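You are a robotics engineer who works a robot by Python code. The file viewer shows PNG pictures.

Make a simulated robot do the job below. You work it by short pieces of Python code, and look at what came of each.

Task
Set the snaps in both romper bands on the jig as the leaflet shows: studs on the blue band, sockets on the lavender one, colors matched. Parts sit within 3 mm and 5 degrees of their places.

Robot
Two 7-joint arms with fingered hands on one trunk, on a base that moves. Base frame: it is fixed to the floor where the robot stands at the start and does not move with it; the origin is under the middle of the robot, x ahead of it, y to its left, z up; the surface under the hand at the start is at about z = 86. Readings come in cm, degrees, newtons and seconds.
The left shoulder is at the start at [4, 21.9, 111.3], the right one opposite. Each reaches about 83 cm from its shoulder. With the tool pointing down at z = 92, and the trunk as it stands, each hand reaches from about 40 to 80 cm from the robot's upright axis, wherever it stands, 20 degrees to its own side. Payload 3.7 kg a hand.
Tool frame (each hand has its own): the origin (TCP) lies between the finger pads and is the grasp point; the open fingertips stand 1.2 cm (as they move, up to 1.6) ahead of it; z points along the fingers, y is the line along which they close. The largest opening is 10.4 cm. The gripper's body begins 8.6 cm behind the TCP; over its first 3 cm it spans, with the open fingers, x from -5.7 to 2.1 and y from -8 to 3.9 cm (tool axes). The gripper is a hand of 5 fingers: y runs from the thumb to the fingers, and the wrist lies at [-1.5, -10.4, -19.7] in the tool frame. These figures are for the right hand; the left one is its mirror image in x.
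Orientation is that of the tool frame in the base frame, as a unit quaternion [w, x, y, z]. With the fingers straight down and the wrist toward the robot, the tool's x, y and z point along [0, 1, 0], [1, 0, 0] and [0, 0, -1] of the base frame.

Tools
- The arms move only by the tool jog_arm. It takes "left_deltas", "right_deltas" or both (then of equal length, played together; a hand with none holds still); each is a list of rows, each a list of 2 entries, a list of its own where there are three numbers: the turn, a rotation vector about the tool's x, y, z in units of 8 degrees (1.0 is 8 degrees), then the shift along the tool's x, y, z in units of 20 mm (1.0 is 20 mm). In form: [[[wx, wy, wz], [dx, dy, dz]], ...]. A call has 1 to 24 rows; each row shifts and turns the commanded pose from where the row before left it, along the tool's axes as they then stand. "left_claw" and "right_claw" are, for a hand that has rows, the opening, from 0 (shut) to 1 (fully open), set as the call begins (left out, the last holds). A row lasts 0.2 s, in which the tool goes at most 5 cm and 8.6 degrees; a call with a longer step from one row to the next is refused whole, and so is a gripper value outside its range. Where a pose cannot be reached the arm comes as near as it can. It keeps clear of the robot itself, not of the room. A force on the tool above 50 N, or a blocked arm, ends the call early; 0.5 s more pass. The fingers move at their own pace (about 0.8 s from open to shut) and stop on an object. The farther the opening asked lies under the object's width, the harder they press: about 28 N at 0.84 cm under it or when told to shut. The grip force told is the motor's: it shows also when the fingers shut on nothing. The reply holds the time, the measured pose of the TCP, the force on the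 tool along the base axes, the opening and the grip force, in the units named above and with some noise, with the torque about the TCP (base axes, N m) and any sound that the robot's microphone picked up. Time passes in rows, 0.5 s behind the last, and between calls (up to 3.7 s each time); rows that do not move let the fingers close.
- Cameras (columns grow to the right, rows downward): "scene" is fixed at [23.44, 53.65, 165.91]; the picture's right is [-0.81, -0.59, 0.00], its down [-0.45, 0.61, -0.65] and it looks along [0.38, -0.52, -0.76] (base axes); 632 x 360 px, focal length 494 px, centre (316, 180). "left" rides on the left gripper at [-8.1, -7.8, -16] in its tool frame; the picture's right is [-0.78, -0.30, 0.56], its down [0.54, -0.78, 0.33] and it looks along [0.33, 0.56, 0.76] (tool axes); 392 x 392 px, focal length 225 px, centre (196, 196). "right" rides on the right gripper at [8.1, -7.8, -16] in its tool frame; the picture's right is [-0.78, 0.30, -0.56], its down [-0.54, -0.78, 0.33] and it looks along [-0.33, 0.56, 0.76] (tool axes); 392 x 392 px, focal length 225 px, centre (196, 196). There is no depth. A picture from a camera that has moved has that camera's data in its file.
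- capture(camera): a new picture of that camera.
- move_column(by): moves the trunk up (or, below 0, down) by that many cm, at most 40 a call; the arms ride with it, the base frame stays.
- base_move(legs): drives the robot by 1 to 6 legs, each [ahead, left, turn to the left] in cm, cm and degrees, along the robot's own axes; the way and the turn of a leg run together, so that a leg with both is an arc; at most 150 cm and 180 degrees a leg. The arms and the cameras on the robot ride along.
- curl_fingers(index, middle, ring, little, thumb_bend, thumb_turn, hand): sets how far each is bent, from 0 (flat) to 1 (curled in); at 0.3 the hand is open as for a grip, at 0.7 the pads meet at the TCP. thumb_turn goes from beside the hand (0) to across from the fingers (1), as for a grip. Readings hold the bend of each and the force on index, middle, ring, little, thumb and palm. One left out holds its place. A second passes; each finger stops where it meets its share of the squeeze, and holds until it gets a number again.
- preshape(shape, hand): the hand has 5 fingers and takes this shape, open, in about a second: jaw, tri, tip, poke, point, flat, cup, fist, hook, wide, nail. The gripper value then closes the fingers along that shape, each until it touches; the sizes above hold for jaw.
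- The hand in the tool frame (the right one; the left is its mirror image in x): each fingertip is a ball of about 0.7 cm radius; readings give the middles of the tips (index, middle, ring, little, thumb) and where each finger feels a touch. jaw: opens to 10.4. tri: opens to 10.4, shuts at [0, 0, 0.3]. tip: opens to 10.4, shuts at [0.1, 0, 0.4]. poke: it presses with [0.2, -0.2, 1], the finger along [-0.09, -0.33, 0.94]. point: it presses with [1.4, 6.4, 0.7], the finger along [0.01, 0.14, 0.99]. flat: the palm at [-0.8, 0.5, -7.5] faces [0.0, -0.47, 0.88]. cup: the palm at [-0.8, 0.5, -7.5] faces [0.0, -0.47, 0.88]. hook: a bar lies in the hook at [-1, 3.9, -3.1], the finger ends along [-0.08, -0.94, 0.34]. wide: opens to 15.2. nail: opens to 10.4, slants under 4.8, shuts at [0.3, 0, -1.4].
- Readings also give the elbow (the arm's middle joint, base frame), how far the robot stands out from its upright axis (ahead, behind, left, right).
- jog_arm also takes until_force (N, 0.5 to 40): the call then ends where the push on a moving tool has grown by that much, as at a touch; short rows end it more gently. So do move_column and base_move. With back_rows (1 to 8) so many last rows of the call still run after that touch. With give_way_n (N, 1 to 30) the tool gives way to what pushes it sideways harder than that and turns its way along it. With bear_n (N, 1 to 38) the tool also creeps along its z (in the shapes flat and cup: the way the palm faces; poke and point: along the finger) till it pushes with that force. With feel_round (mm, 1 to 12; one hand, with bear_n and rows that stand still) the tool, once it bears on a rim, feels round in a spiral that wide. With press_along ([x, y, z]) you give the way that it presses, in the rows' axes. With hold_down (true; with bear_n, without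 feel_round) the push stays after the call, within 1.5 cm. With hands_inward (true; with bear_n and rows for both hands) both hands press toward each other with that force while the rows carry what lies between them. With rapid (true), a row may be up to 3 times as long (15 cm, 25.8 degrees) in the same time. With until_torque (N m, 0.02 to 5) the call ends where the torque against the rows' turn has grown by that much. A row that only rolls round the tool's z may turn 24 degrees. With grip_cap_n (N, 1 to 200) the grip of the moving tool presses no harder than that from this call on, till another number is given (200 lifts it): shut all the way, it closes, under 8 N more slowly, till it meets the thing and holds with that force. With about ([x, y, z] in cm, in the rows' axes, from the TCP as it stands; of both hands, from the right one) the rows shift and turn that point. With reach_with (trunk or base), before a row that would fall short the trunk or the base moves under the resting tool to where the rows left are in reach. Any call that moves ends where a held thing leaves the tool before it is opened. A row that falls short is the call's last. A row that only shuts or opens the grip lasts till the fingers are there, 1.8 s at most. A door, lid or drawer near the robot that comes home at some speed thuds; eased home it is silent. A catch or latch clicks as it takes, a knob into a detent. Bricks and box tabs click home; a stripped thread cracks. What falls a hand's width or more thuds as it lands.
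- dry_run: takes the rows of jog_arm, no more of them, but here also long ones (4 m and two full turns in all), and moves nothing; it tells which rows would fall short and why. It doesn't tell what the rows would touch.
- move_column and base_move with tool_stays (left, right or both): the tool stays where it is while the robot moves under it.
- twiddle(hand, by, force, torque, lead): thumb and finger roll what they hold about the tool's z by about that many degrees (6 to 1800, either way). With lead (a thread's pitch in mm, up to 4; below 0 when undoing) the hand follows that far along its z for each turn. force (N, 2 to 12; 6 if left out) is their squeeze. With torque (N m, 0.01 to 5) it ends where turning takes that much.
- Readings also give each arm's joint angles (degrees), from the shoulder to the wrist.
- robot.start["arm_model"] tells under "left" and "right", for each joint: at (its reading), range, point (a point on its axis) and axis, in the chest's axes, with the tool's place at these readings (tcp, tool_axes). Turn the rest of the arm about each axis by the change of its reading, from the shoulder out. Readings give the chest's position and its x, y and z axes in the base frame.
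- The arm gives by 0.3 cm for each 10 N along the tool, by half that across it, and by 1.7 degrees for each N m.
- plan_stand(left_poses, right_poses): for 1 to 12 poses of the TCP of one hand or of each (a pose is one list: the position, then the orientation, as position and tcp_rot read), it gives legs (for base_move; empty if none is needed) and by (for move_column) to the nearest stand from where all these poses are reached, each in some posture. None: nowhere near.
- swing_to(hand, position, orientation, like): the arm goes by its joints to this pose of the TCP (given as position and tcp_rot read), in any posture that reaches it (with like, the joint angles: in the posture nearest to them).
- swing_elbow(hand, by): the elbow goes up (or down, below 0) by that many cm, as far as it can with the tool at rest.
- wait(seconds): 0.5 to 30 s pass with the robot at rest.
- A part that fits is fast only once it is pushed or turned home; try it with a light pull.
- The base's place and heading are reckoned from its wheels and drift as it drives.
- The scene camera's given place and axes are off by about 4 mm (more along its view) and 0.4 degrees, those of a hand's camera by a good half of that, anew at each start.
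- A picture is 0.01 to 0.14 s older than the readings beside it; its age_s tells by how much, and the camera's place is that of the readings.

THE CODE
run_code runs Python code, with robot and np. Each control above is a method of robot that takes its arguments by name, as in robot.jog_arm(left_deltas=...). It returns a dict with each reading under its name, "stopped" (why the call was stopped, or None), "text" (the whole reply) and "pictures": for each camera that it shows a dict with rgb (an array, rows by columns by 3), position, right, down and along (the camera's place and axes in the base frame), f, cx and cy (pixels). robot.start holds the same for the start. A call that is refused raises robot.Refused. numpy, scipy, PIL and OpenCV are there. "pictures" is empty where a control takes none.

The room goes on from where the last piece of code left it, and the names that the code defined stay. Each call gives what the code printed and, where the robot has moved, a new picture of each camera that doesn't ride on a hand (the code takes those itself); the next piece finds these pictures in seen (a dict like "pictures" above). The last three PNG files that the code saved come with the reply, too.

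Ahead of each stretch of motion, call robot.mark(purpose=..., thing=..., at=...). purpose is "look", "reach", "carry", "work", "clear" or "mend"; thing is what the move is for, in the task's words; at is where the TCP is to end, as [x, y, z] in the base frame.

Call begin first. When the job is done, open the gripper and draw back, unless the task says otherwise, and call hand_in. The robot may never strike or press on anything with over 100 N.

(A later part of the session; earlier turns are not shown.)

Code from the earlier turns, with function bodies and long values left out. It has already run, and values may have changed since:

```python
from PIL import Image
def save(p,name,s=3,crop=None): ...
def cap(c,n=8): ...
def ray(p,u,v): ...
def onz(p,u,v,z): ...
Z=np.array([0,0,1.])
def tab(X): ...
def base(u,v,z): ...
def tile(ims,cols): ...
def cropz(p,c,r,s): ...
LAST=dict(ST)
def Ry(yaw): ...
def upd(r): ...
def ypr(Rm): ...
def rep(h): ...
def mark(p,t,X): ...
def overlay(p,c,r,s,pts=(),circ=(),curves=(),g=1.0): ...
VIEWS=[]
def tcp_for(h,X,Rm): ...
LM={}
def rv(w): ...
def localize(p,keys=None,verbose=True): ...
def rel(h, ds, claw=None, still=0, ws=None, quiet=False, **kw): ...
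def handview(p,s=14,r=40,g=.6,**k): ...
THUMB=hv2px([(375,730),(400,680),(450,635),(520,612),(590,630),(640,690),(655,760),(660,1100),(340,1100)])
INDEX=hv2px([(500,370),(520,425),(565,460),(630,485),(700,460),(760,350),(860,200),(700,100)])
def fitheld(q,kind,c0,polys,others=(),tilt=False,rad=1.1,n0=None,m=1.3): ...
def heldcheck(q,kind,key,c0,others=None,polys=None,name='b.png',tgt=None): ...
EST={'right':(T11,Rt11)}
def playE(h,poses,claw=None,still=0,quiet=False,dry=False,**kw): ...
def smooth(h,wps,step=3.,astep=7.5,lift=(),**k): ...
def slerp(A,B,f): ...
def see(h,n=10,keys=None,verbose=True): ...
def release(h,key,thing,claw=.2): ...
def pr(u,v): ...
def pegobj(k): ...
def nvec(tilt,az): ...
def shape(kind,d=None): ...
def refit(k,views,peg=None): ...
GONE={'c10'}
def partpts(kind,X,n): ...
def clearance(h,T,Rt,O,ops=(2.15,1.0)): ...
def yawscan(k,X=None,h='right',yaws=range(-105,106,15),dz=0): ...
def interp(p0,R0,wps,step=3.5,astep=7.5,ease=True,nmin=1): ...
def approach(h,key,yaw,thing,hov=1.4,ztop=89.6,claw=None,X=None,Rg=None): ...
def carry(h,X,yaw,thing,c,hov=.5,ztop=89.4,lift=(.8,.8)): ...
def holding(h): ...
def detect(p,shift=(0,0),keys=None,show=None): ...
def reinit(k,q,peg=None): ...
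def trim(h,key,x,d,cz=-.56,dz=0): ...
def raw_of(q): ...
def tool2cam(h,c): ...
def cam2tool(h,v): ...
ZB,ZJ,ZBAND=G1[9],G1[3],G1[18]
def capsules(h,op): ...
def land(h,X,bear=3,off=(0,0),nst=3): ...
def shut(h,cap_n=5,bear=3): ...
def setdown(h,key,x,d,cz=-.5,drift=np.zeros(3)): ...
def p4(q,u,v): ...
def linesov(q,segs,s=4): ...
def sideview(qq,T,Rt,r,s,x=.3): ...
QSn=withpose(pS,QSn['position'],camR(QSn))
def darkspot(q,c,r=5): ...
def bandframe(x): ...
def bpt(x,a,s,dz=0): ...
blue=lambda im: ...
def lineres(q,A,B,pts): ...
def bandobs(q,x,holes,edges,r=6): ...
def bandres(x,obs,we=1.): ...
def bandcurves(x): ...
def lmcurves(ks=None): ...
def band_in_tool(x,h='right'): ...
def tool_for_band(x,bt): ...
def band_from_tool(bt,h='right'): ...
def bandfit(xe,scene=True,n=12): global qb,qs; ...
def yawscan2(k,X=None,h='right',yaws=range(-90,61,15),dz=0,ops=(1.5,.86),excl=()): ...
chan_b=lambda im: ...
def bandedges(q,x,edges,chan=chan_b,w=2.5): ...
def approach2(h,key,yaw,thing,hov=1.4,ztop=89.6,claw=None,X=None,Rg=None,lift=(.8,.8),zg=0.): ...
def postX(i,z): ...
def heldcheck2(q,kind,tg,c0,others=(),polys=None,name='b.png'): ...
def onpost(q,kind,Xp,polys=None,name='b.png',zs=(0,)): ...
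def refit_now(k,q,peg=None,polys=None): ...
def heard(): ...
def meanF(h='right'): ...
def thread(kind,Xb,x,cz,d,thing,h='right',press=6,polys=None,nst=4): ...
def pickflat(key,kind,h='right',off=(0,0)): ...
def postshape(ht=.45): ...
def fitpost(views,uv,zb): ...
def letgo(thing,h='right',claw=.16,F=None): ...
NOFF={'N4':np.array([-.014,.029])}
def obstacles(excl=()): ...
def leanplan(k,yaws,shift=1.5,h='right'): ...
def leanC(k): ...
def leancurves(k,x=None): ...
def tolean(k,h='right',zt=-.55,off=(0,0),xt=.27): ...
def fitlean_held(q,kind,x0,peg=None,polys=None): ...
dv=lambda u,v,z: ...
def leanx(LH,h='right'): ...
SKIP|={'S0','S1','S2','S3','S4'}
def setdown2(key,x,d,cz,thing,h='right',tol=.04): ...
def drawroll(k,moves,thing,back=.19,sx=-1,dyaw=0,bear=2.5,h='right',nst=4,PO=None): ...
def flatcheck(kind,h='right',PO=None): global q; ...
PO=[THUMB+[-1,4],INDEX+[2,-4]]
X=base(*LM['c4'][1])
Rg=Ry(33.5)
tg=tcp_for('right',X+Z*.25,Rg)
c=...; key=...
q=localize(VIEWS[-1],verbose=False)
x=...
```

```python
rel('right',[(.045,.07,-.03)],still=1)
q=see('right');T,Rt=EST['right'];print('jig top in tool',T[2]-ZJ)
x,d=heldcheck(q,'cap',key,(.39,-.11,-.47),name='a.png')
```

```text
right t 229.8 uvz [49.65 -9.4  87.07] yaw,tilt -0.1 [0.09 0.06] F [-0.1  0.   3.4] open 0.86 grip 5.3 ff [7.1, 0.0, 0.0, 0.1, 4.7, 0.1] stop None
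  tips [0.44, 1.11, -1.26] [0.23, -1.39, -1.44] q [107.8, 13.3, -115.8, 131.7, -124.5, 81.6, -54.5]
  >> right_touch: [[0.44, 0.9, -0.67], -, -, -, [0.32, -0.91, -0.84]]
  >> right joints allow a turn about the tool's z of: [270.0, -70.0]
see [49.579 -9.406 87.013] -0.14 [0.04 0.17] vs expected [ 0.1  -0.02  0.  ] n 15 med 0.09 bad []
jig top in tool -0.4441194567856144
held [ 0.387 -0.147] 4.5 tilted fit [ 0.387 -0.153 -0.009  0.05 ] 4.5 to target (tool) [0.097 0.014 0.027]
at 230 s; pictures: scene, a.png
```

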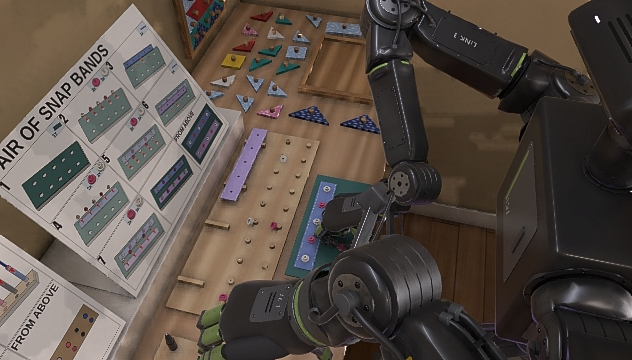

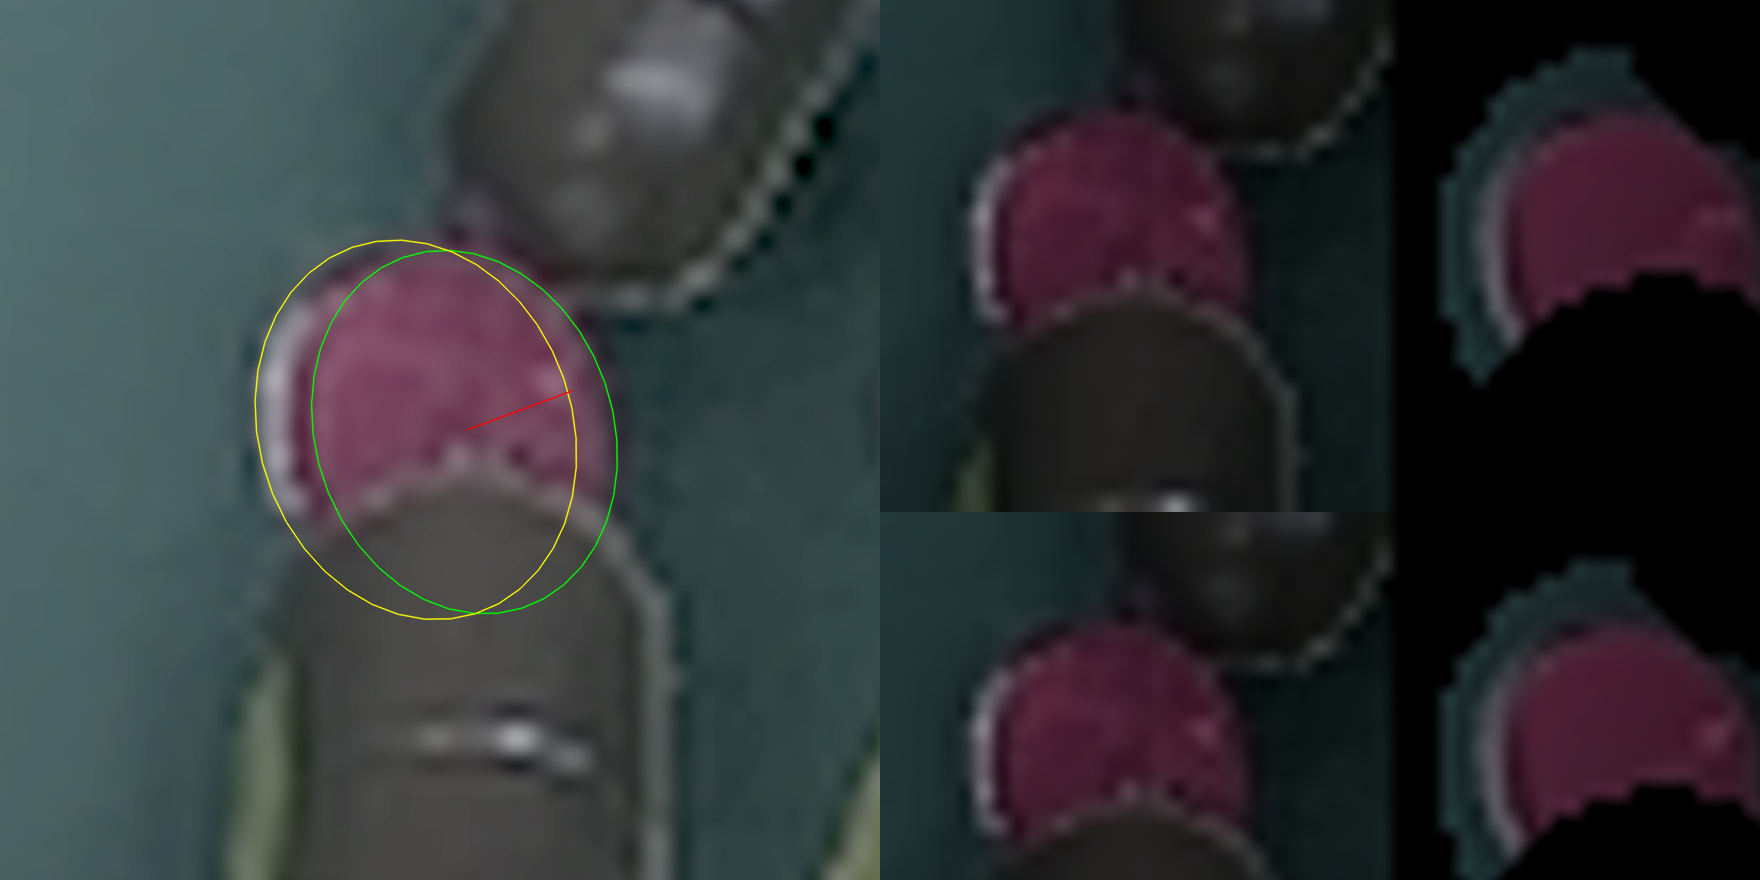

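```python
rel('right',[(.035,-.015,-.11)],still=1)
q=see('right');T,Rt=EST['right'];print('jig top in tool',T[2]-ZJ)
x,d=heldcheck(q,'cap',key,(.39,-.14,-.48),name='a.png')
if np.hypot(d[0],d[1])<.04: q=release('right',key,'pink cap',claw=.17)
```

```text
right t 230.7 uvz [49.54 -9.26 87.11] yaw,tilt -0.1 [-0.06  0.09] F [0.7 0.5 0.8] open 0.86 grip 3.2 ff [3.9, 0.0, 0.1, 0.0, 3.3, 0.0] stop None
  tips [0.24, 1.13, -1.33] [0.18, -1.36, -1.53] q [107.8, 13.2, -115.7, 131.7, -124.4, 81.6, -54.5]
  >> right_touch: [[0.29, 0.68, -0.76], -, -, -, [0.46, -0.91, -0.82]]
  >> right joints allow a turn about the tool's z of: [270.0, -70.0]
see [49.585 -9.348 87.016] -0.06 [0.01 0.2 ] vs expected [0.01 0.06 0.  ] n 15 med 0.09 bad []
jig top in tool -0.44185664280334436
held [ 0.377 -0.124] 4.2 tilted fit [ 0.37  -0.106  0.022 -0.034] 4.2 to target (tool) [ 0.049 -0.015  0.04 ]
at 231 s; pictures: scene, a.png
```

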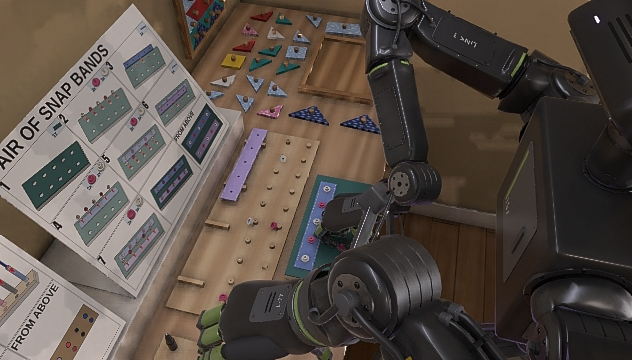

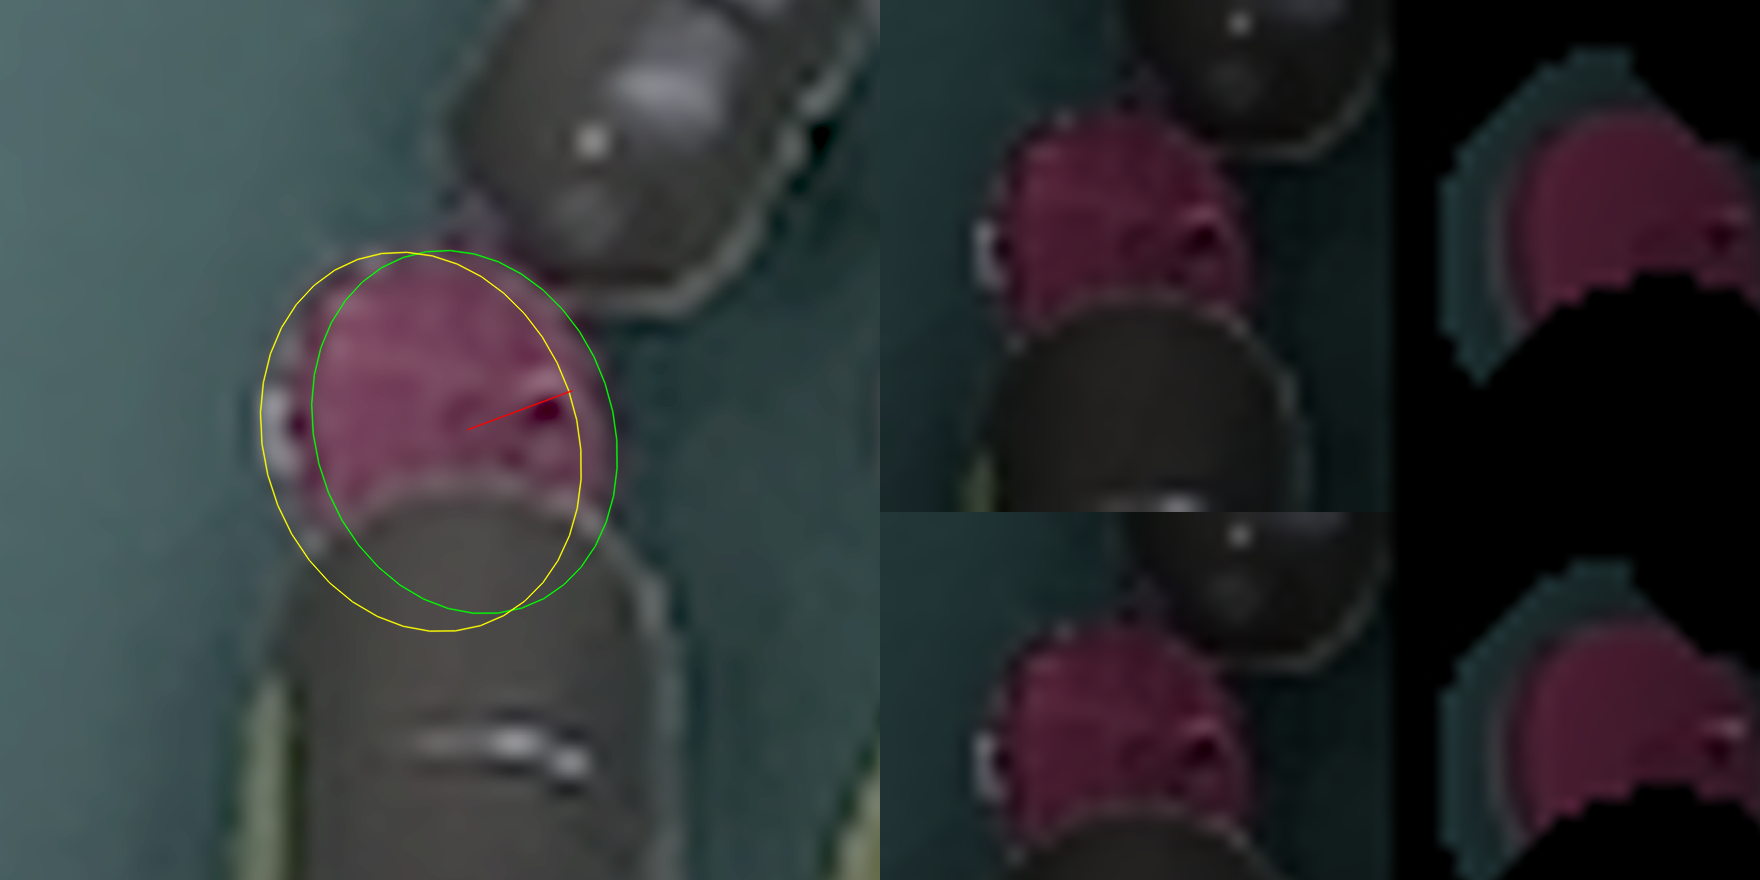

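```python
rel('right',[(.03,-.005,-.01)],quiet=True)
q=release('right',key,'pink cap',claw=.17)
save(q,'a.png',2.5)
```

```text
right t 232.2 uvz [49.57 -9.18 87.05] yaw,tilt -0.1 [-0.06  0.09] F [ 0.1 -0.2  0.8] open 1.72 grip 0.0 ff [0.2, 0.1, 0.0, 0.0, 0.1, 0.0] stop None
  tips [0.3, 1.63, -1.35] [0.14, -1.65, -1.46] q [107.8, 13.0, -115.6, 131.6, -124.3, 81.7, -54.5]
  >> right joints allow a turn about the tool's z of: [270.0, -70.0]
see [49.538 -9.281 87.06 ] -0.06 [-0.04  0.18] vs expected [-0.05  0.07  0.04] n 15 med 0.08 bad []
N1 seated fit uv offset [-0.04  -0.001] 4.3
at 232 s; pictures: scene, b.png, a.png
```

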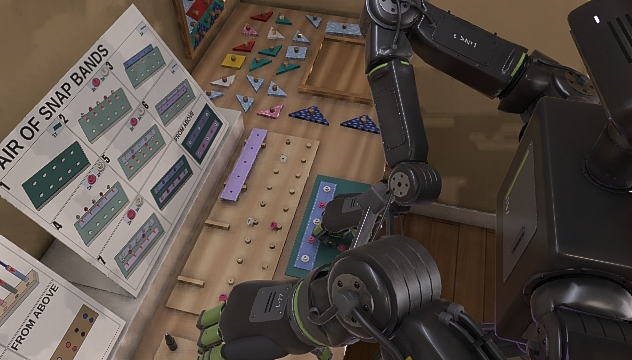

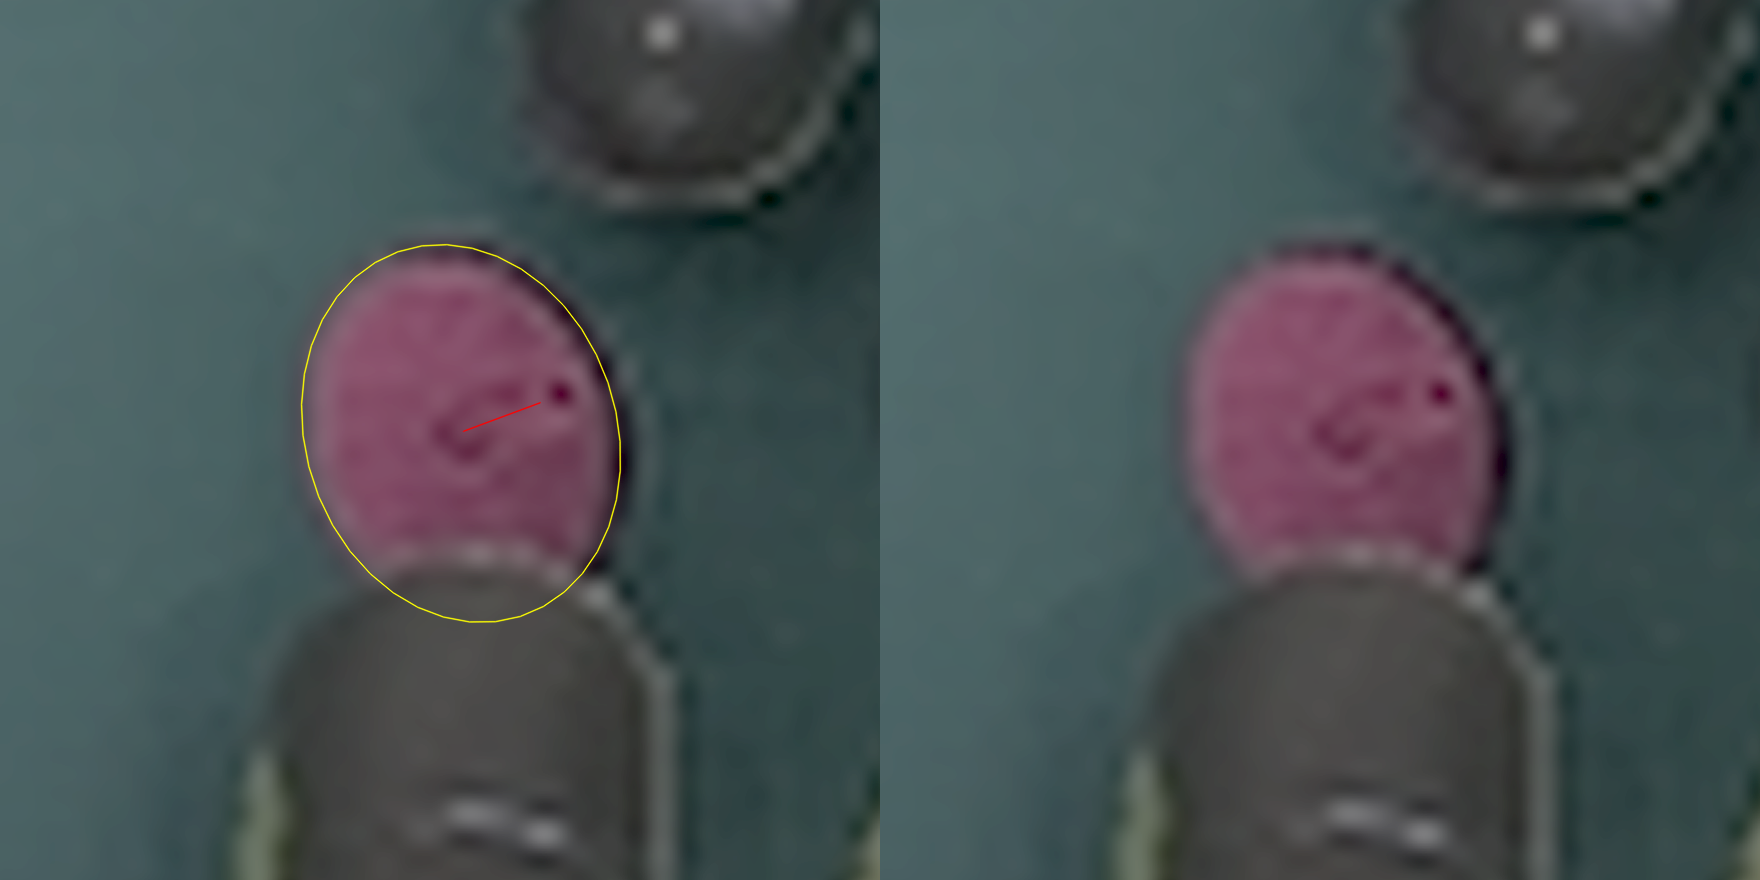

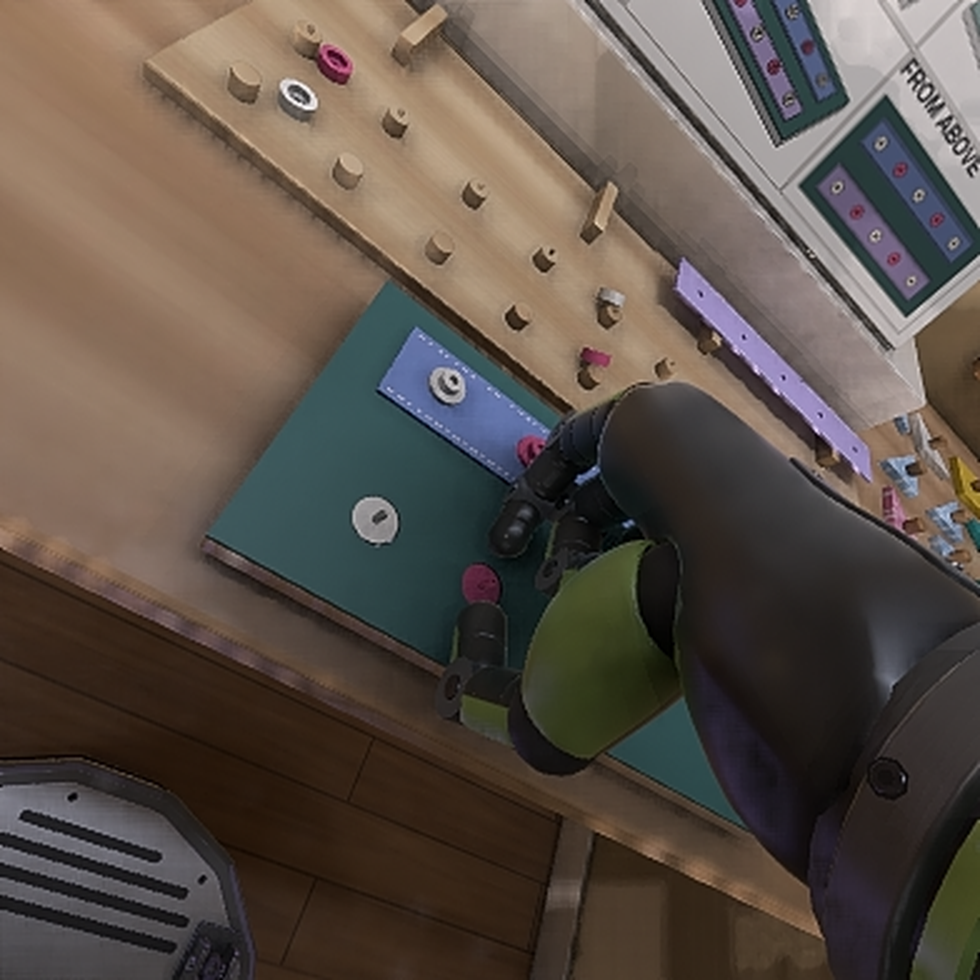

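```python
NOFF['N1']=np.array([-.04,0.]);QN1=q
for i in range(37,50):
    v=VIEWS[i]
    if v.get('cam')=='right': print(i,v['t'],v['tips'][0],v['tips'][4],tab(v['tcp']).round(2),ypr(v['R']))
PN=np.array([LM[f'N{i}'][1][:2]+NOFF[f'N{i}'] for i in range(5)]);pcn=PN.mean(0);pyn=-np.degrees(np.polyfit(PN[:,1],PN[:,0],1)[0]);print(PN.round(3),pcn,pyn)
for pit in(-1.5,-4.5):
  for yaw in(-5.4,):
    Rg=Ry(yaw)@rv([pit,0,0]);tg=base(*pcn,88.1)-Rg@np.array([.43,1.95,.5])
    print(pit,tab(tg).round(2),playE('right',smooth('right',[(tg+Z*2,Rg),(tg,Rg)]),dry=True))
print(LAST['trunk travel left (down, up)'] if 'trunk travel left (down, up)' in LAST else [k for k in LAST])
```

```text
37 69.2 [0.02 2.95 0.39] [ 0.04 -3.19  0.32] [70.72 -2.3  90.77] (np.float64(-0.26), array([-0.06,  0.1 ]))
39 70.5 [0.52 4.37 0.45] [ 0.23 -1.46  0.31] [70.73 -2.31 90.79] (np.float64(-0.26), array([0.1 , 0.06]))
41 72.3 [0.61 5.44 0.34] [ 0.18 -0.62  0.18] [71.19 -2.32 89.7 ] (np.float64(-3.06), array([-0.16,  0.03]))
42 73.4 [0.61 5.44 0.34] [ 0.18 -0.62  0.18] [71.06 -2.4  88.49] (np.float64(-3.05), array([ 1.27, -0.28]))
43 74.6 [0.69 5.02 0.48] [ 0.18 -0.62  0.18] [71.08 -2.4  88.53] (np.float64(-3.05), array([ 1.27, -0.28]))
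44 75.6 [0.73 4.83 0.47] [ 0.18 -0.62  0.18] [71.08 -2.39 88.52] (np.float64(-3.05), array([ 1.27, -0.28]))
45 79.2 [0.61 4.25 0.48] [ 0.31 -0.67  0.21] [71.08 -2.4  88.52] (np.float64(-3.05), array([ 1.27, -0.28]))
46 81.2 [0.61 4.25 0.48] [ 0.31 -0.67  0.21] [71.08 -2.4  88.52] (np.float64(-3.05), array([ 1.27, -0.28]))
47 82.2 [0.65 4.17 0.45] [ 0.24 -0.48  0.07] [71.08 -2.4  88.52] (np.float64(-3.05), array([ 1.27, -0.28]))
48 84.1 [0.65 4.17 0.45] [ 0.24 -0.48  0.07] [71.02 -2.28 89.54] (np.float64(-3.05), array([ 1.2 , -0.18]))
49 84.1 [0.65 4.17 0.45] [ 0.24 -0.48  0.07] [71.02 -2.28 89.54] (np.float64(-3.05), array([ 1.2 , -0.18]))
[[ 49.48   -4.693]
 [ 49.407  -8.923]
 [ 49.367 -13.095]
 [ 49.337 -17.318]
 [ 49.331 -21.494]] [ 49.38432553 -13.10443831] -0.5050618194520499
-1.5 [ 47.39 -13.35  88.55] every row is in reach
right fingertips at the last pose, as now bent (base frame): [[50.4, 5.9, 89.9], [48.8, 4.2, 93.9], [48.9, 2.6, 94.7], [49.1, 1.5, 95.3], [47.2, 4.9, 90.0]]
-4.5 [ 47.37 -13.35  88.45] every row is in reach
right fingertips at the last pose, as now bent (base frame): [[50.3, 5.9, 89.9], [48.5, 4.1, 93.7], [48.6, 2.5, 94.5], [48.7, 1.4, 95.1], [47.1, 4.9, 89.8]]
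[-35.2, 11.9]
at 232 s; pictures: scene
```

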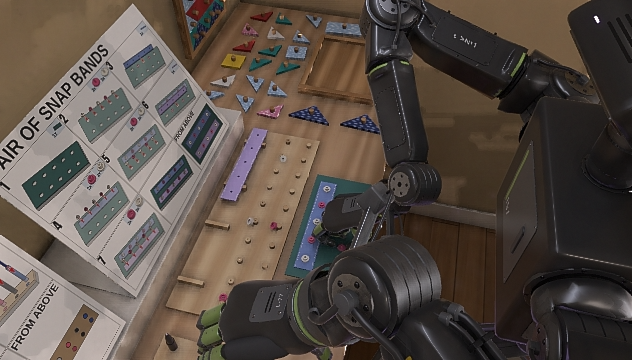

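```python
p0,R0_=EST['right']
XL=base(*LM['L2'][1]);RgL=Ry(-5.3)@rv([-4.5,0,0])
cL=np.array([.43,2.28,0]);tgL=XL-RgL@cL;tgL[2]=88.40;print(tab(tgL))
wp=base(52.5,-11.3,91.0)
mark('clear','pink cap',wp)
playE('right',smooth('right',[(p0+Z*2.6+(wp-p0)*[.2,.2,0],R0_),(wp,slerp(R0_,RgL,.2))],step=2.4,lift=(.7,.9)),quiet=True)
mark('reach','lavender band',tgL)
upd(robot.curl_fingers(index=.375,thumb_bend=.725,thumb_turn=.97,hand='right'));rep('right');print(LAST['right_bend'],LAST['right_fingertips'])
```

```text
[ 71.35333528 -24.84639259  88.4       ]
right t 235.1 uvz [ 52.57 -11.1   90.97] yaw,tilt -1.18 [ 0.98 -0.03] F [-1.2 -0.6  0.9] open 1.7 grip 0.1 ff [0.1, 0.0, 0.0, 0.1, 0.0, 0.1] stop None
  tips [0.49, 1.68, -1.08] [0.92, -1.39, -0.8] q [113.3, 19.3, -114.1, 130.3, -119.7, 78.8, -62.0]
[0.71, 0.93, 0.95, 0.96, 0.55, 1.0] [[0.49, 1.68, -1.08], [-0.88, -0.42, -4.68], [-2.5, -0.68, -5.64], [-3.63, -0.74, -6.16], [0.92, -1.39, -0.8]]
at 235 s; pictures: scene
```

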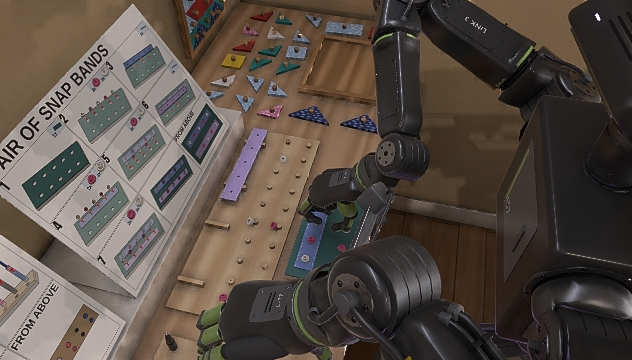

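```python
hv=tgL+Z*1.9+dv(-.35,0,0)
p0,R0_=EST['right']
poses=smooth('right',[(p0*.5+hv*.5+Z*.7,slerp(R0_,RgL,.6)),(hv+dv(-2,1.4,.7),RgL),(hv,RgL)],step=2.8)
print(playE('right',poses,dry=True))
playE('right',poses,still=2);print(LAST['right_bend'],LAST['right_fingertips'])
q=see('right');ps=cap('scene',10);qs=dict(QSn);qs['rgb']=ps['rgb']
save(q,'a.png',2.5);save(cropz(qs,(255,150),50,9),'b.png',1)
```

```text
every row is in reach
right fingertips at the last pose, as now bent (base frame): [[76.6, 4.2, 91.7], [74.7, 2.2, 95.1], [74.7, 0.5, 96.0], [74.9, -0.6, 96.5], [73.5, 3.7, 91.1]]
right t 238.0 uvz [ 71.11 -24.77  90.31] yaw,tilt -5.26 [ 4.56 -0.43] F [0.7 0.1 0.5] open 1.48 grip 0.1 ff [0.0, 0.0, 0.0, 0.1, 0.1, 0.0] stop None
  tips [0.49, 2.47, -0.31] [0.39, -0.4, 0.22] q [110.9, 36.6, -122.8, 102.8, -123.0, 56.2, -93.3]
  >> right joints allow a turn about the tool's z of: [140.0, -40.0]
[0.61, 0.93, 0.95, 0.96, 0.72, 1.0] [[0.49, 2.47, -0.31], [-0.88, -0.42, -4.68], [-2.5, -0.68, -5.64], [-3.63, -0.74, -6.16], [0.39, -0.4, 0.22]]
see [ 71.136 -24.847  90.332] -5.33 [ 4.49 -0.34] vs expected [ 0.13 -0.    0.03] n 10 med 0.09 bad ['p6']
at 238 s; pictures: scene, a.png, b.png
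```

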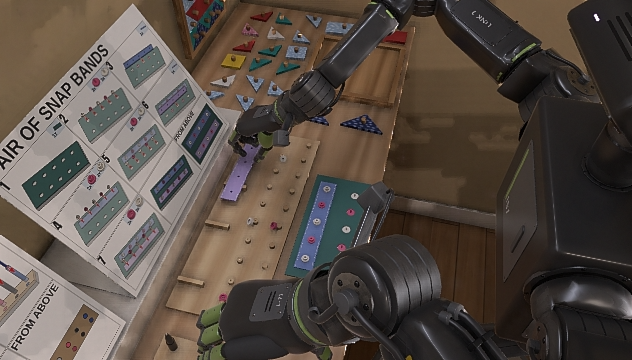

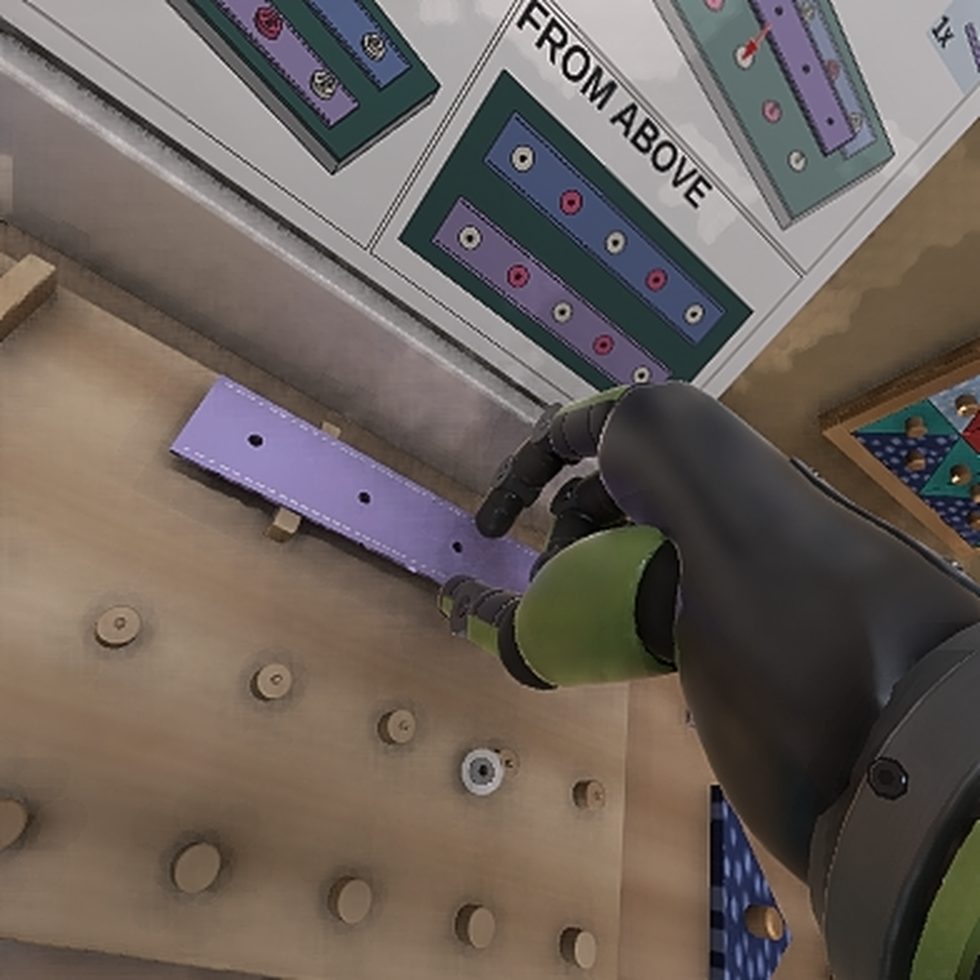

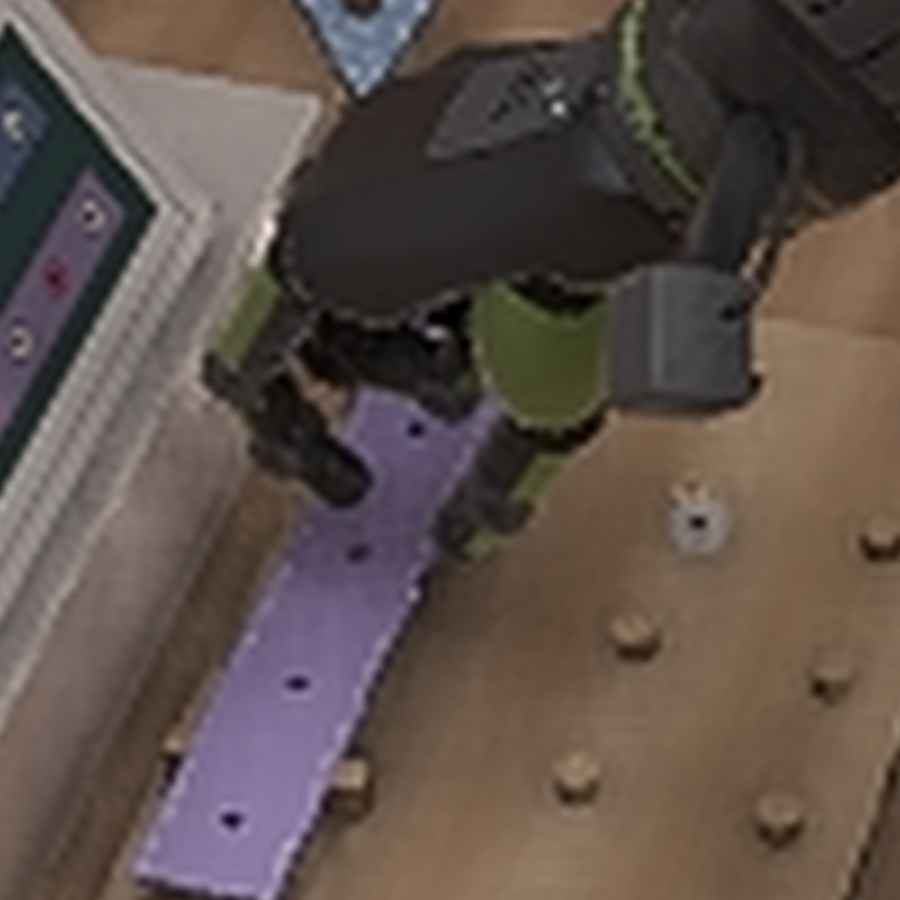

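```python
upd(robot.curl_fingers(index=.375,hand='right'));rep('right');print(LAST['right_bend'],LAST['right_shape'])
```

```text
right t 238.9 uvz [ 71.11 -24.76  90.31] yaw,tilt -5.26 [ 4.56 -0.43] F [ 0.2 -0.8 -0.1] open 1.88 grip 0.1 ff [0.0, 0.0, 0.1, 0.0, 0.1, 0.0] stop None
  tips [0.62, 2.94, -0.14] [0.51, -0.46, 0.17] q [110.9, 36.6, -122.8, 102.8, -123.0, 56.2, -93.3]
[0.57, 0.93, 0.95, 0.96, 0.72, 1.0] fingers
at 239 s; pictures: scene
```

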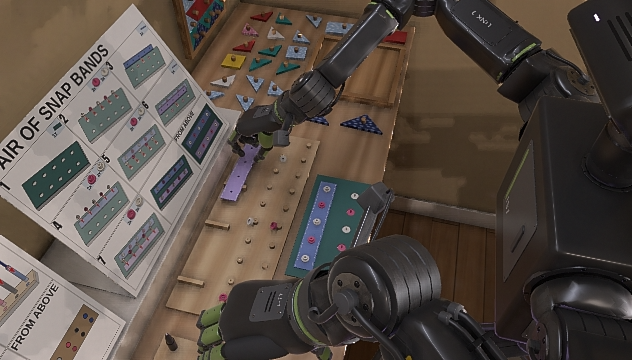

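```python
T,Rt=EST['right']
playE('right',[(T+dv(.05,0,-.15),Rt),(T+dv(.08,0,-.3),Rt)],still=3,grip_cap_n=12);print(LAST['right_bend'])
```

```text
right t 240.4 uvz [ 71.08 -24.74  90.25] yaw,tilt -5.26 [ 4.56 -0.43] F [-0.5 -0.4 -0.7] open 2.51 grip 0.2 ff [0.1, 0.1, 0.0, 0.0, 0.1, 0.0] stop None
  tips [0.57, 3.67, 0.18] [0.51, -0.46, 0.17] q [110.5, 36.6, -122.8, 102.7, -123.4, 56.1, -93.1]
  >> right joints allow a turn about the tool's z of: [140.0, -40.0]
[0.49, 0.93, 0.95, 0.96, 0.72, 1.0]
at 240 s; pictures: scene
```

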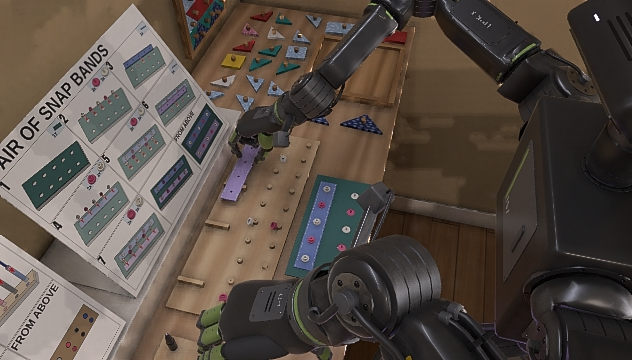

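```python
upd(robot.wait(seconds=2.0));rep('right');print(LAST['right_bend'])
q=see('right');ps=cap('scene',10);qs=dict(QSn);qs['rgb']=ps['rgb']
save(q,'a.png',2.5);save(cropz(qs,(255,150),50,9),'b.png',1)
```

```text
right t 242.4 uvz [ 71.08 -24.74  90.26] yaw,tilt -5.26 [ 4.56 -0.43] F [-0.6 -0.3 -0.9] open 3.38 grip 0.1 ff [0.1, 0.1, 0.1, 0.0, 0.1, 0.0] stop None
  tips [0.54, 4.39, 0.34] [0.51, -0.46, 0.17] q [110.5, 36.6, -122.8, 102.7, -123.4, 56.1, -93.1]
[0.42, 0.93, 0.95, 0.96, 0.72, 1.0]
see [ 71.133 -24.839  90.078] -5.3 [ 4.56 -0.37] vs expected [-0.08  0.01  0.05] n 10 med 0.09 bad []
at 242 s; pictures: scene, a.png, b.png
```

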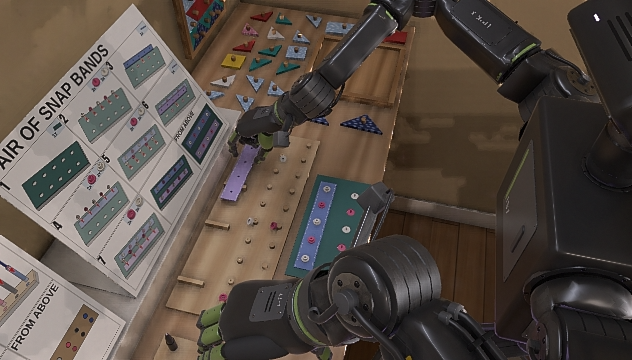

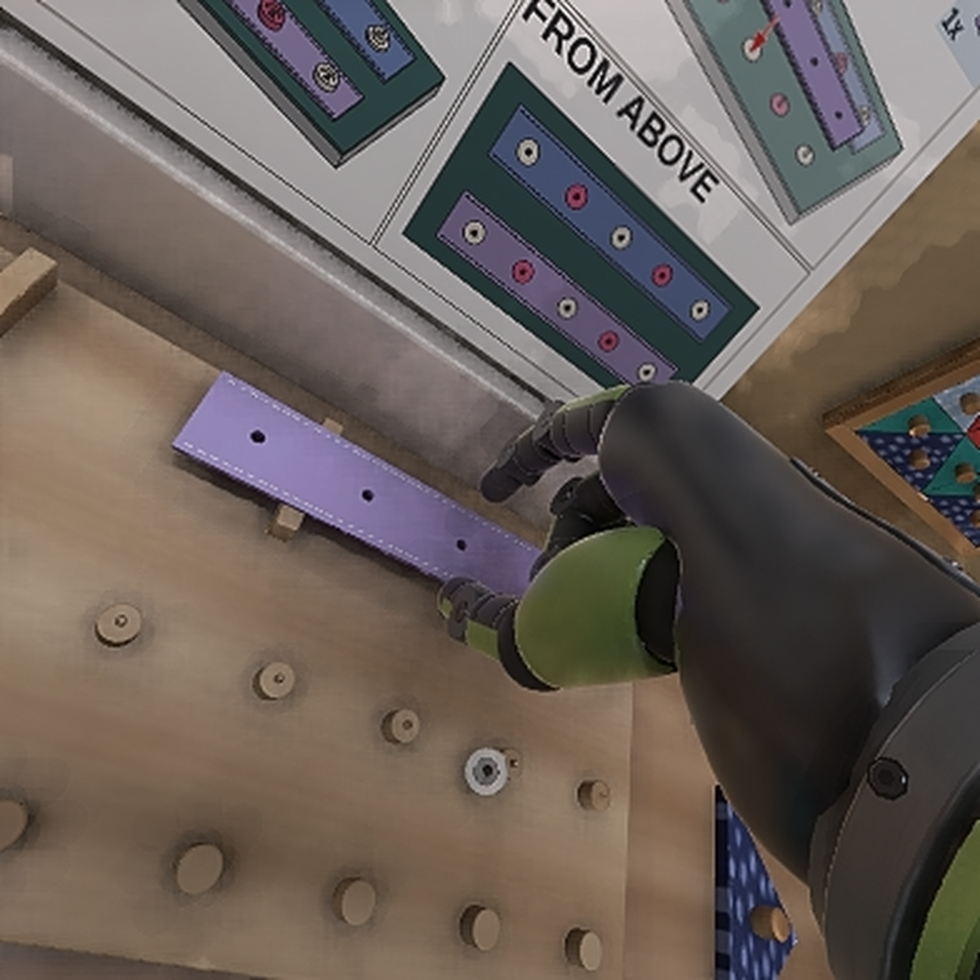

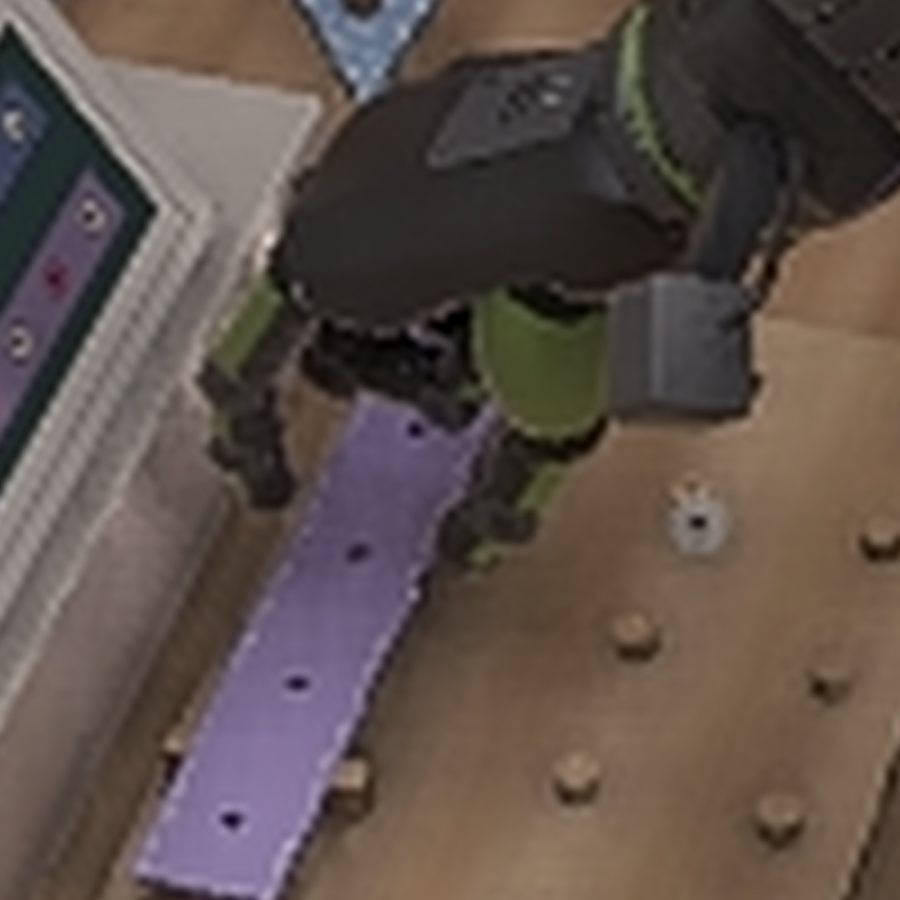

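```python
T,Rt=EST['right']
def onx(q,u,v,x):
    d=Rt.T@ray(q,u,v);o=Rt.T@(q['position']-T);return o+d*(x-o[0])/d[0]
for nm,px in(('pip',(222,170)),('dip',(208,185)),('tip',(199,193))): print(nm,onx(q,*px,.55).round(2),tab(T+Rt@onx(q,*px,.55)).round(2))
for nm,px in(('pip',(230.2,142.2)),('dip',(231.5,149)),('tip',(234.8,153.8))): print(nm,'scene',onx(qs,*px,.55).round(2),tab(T+Rt@onx(qs,*px,.55)).round(2))
# stand's top front edge
for px in((240,111),(229,133),(218,153)): print('edge',tab(onz(qs,*px,91.6)).round(2))
for px in((160,120),(200,150),(60,50)): print('edge r',tab(onz(q,*px,91.6)).round(2))
line=np.array([base(78.0,v,91.6) for v in np.linspace(-32,0,30)])
save(tile([overlay(qs,(245,140),40,11,curves=[(line,(255,255,0))]),overlay(q,(180,150),60,7.33,curves=[(line,(255,255,0))])],2),'a.png',1)
```

```text
pip [ 0.55  6.15 -2.25] [ 77.11 -24.84  92.81]
dip [ 0.55  5.14 -0.54] [ 76.24 -24.76  91.03]
tip [0.55 4.72 0.76] [ 75.93 -24.73  89.7 ]
pip scene [ 0.55  5.36 -2.53] [ 76.3  -24.77  93.02]
dip scene [ 0.55  5.18 -0.54] [ 76.28 -24.77  91.03]
tip scene [0.55 4.49 0.66] [ 75.69 -24.71  89.78]
edge [ 78.25 -35.83  91.6 ]
edge [ 78.18 -28.62  91.6 ]
edge [ 78.32 -22.51  91.6 ]
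edge r [ 79.39 -18.1   91.6 ]
edge r [ 79.12 -22.75  91.6 ]
edge r [79.44 -9.31 91.6 ]
at 242 s; pictures: a.png
```

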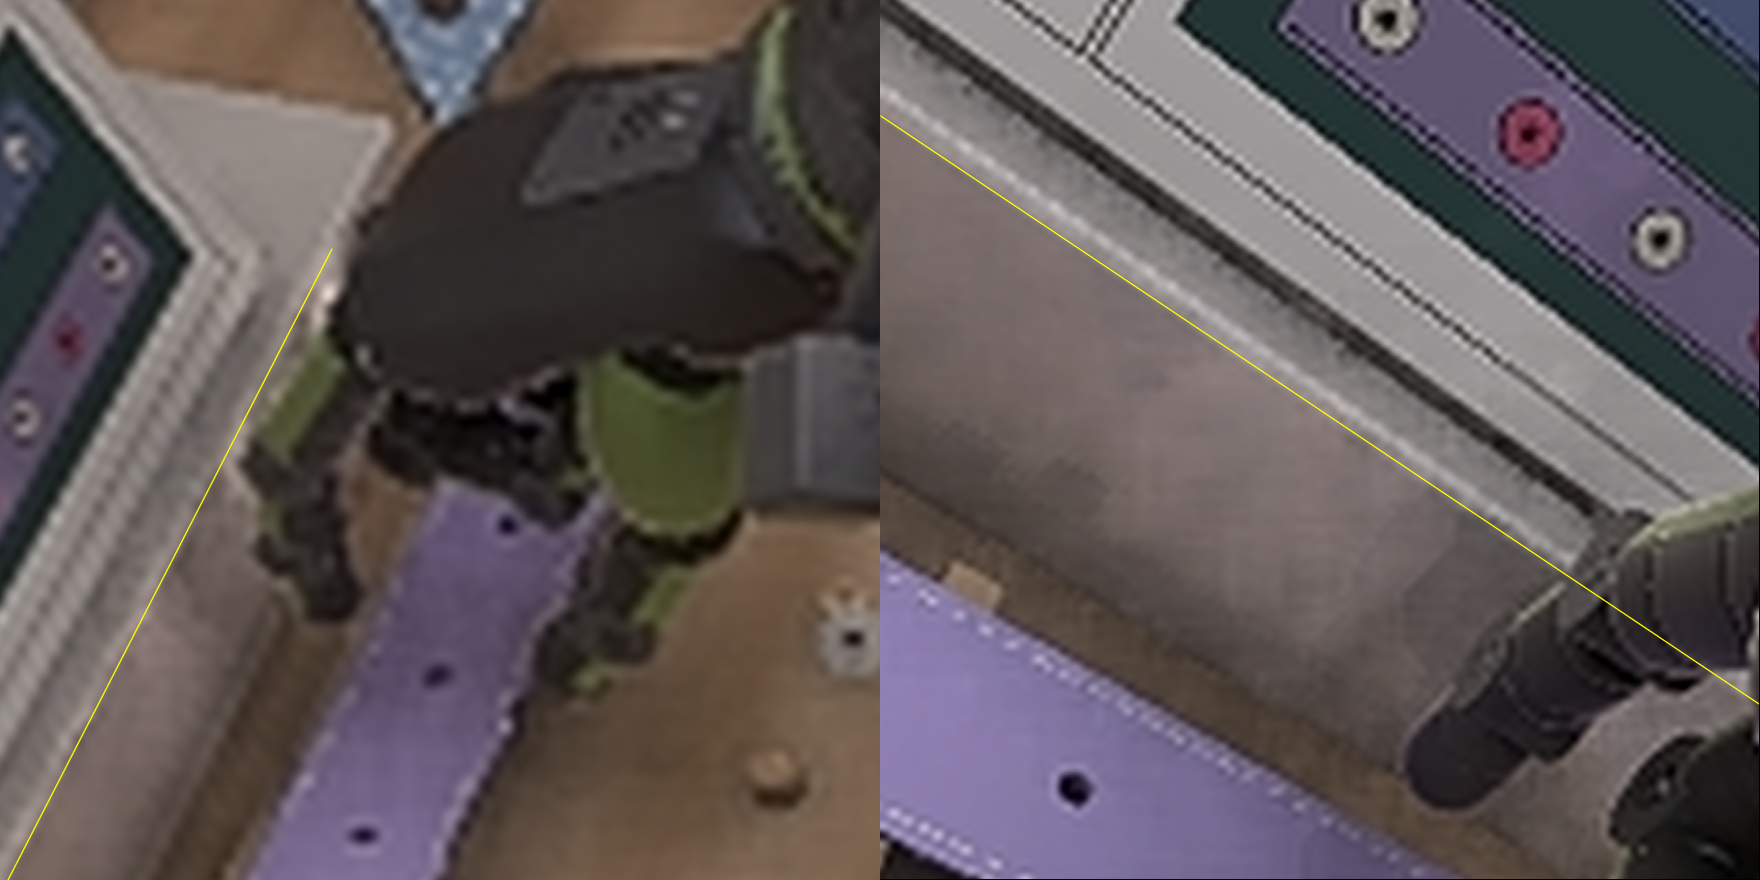

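```python
RgL=Ry(-2.5)@rv([-3,0,0]);tgL=XL-RgL@np.array([.55,2.17,0]);tgL[2]=88.56;print(tab(tgL))
mark('reach','lavender band',tgL)
T,Rt=EST['right']
poses=[(T+(tgL-T)*np.array([f,f,0])+Z*(tgL[2]-T[2])*g,slerp(Rt,RgL,f)) for f,g in((.5,.05),(.9,.2),(1,.45),(1,.7),(1,.9),(1,1))]
playE('right',poses,still=1,until_force=4);print(LAST['right_bend'])
q=see('right');xl=np.array([*LM['L2'][1][:2],88.0,-.44,0,0])
save(overlay(q,(170,205),75,7,curves=bandcurves(xl)),'a.png',1)
T,Rt=EST['right'];print('band centre in tool',(Rt.T@(XL-T)).round(2))
```

```text
[ 71.46735429 -25.08313885  88.56      ]
right t 244.3 uvz [ 71.43 -25.09  88.63] yaw,tilt -2.64 [ 3.21 -0.11] F [ 0.8 -0.1  1.1] open 3.29 grip 0.4 ff [0.5, 0.0, 0.0, 0.0, 0.0, 0.1] stop None
  tips [0.6, 4.31, 0.39] [0.51, -0.46, 0.17] q [108.8, 36.8, -123.2, 100.6, -122.6, 52.7, -97.1]
  >> right_touch: [[0.63, 3.67, 0.68], -, -, -, -]
  >> right joints allow a turn about the tool's z of: [140.0, -30.0]
[0.42, 0.93, 0.95, 0.96, 0.72, 1.0]
see [ 71.459 -25.016  88.593] -2.51 [ 3.13 -0.05] vs expected [-0.01  0.07  0.03] n 9 med 0.09 bad ['L0', 'L1']
band centre in tool [0.48 2.14 0.71]
at 244 s; pictures: scene, a.png
```

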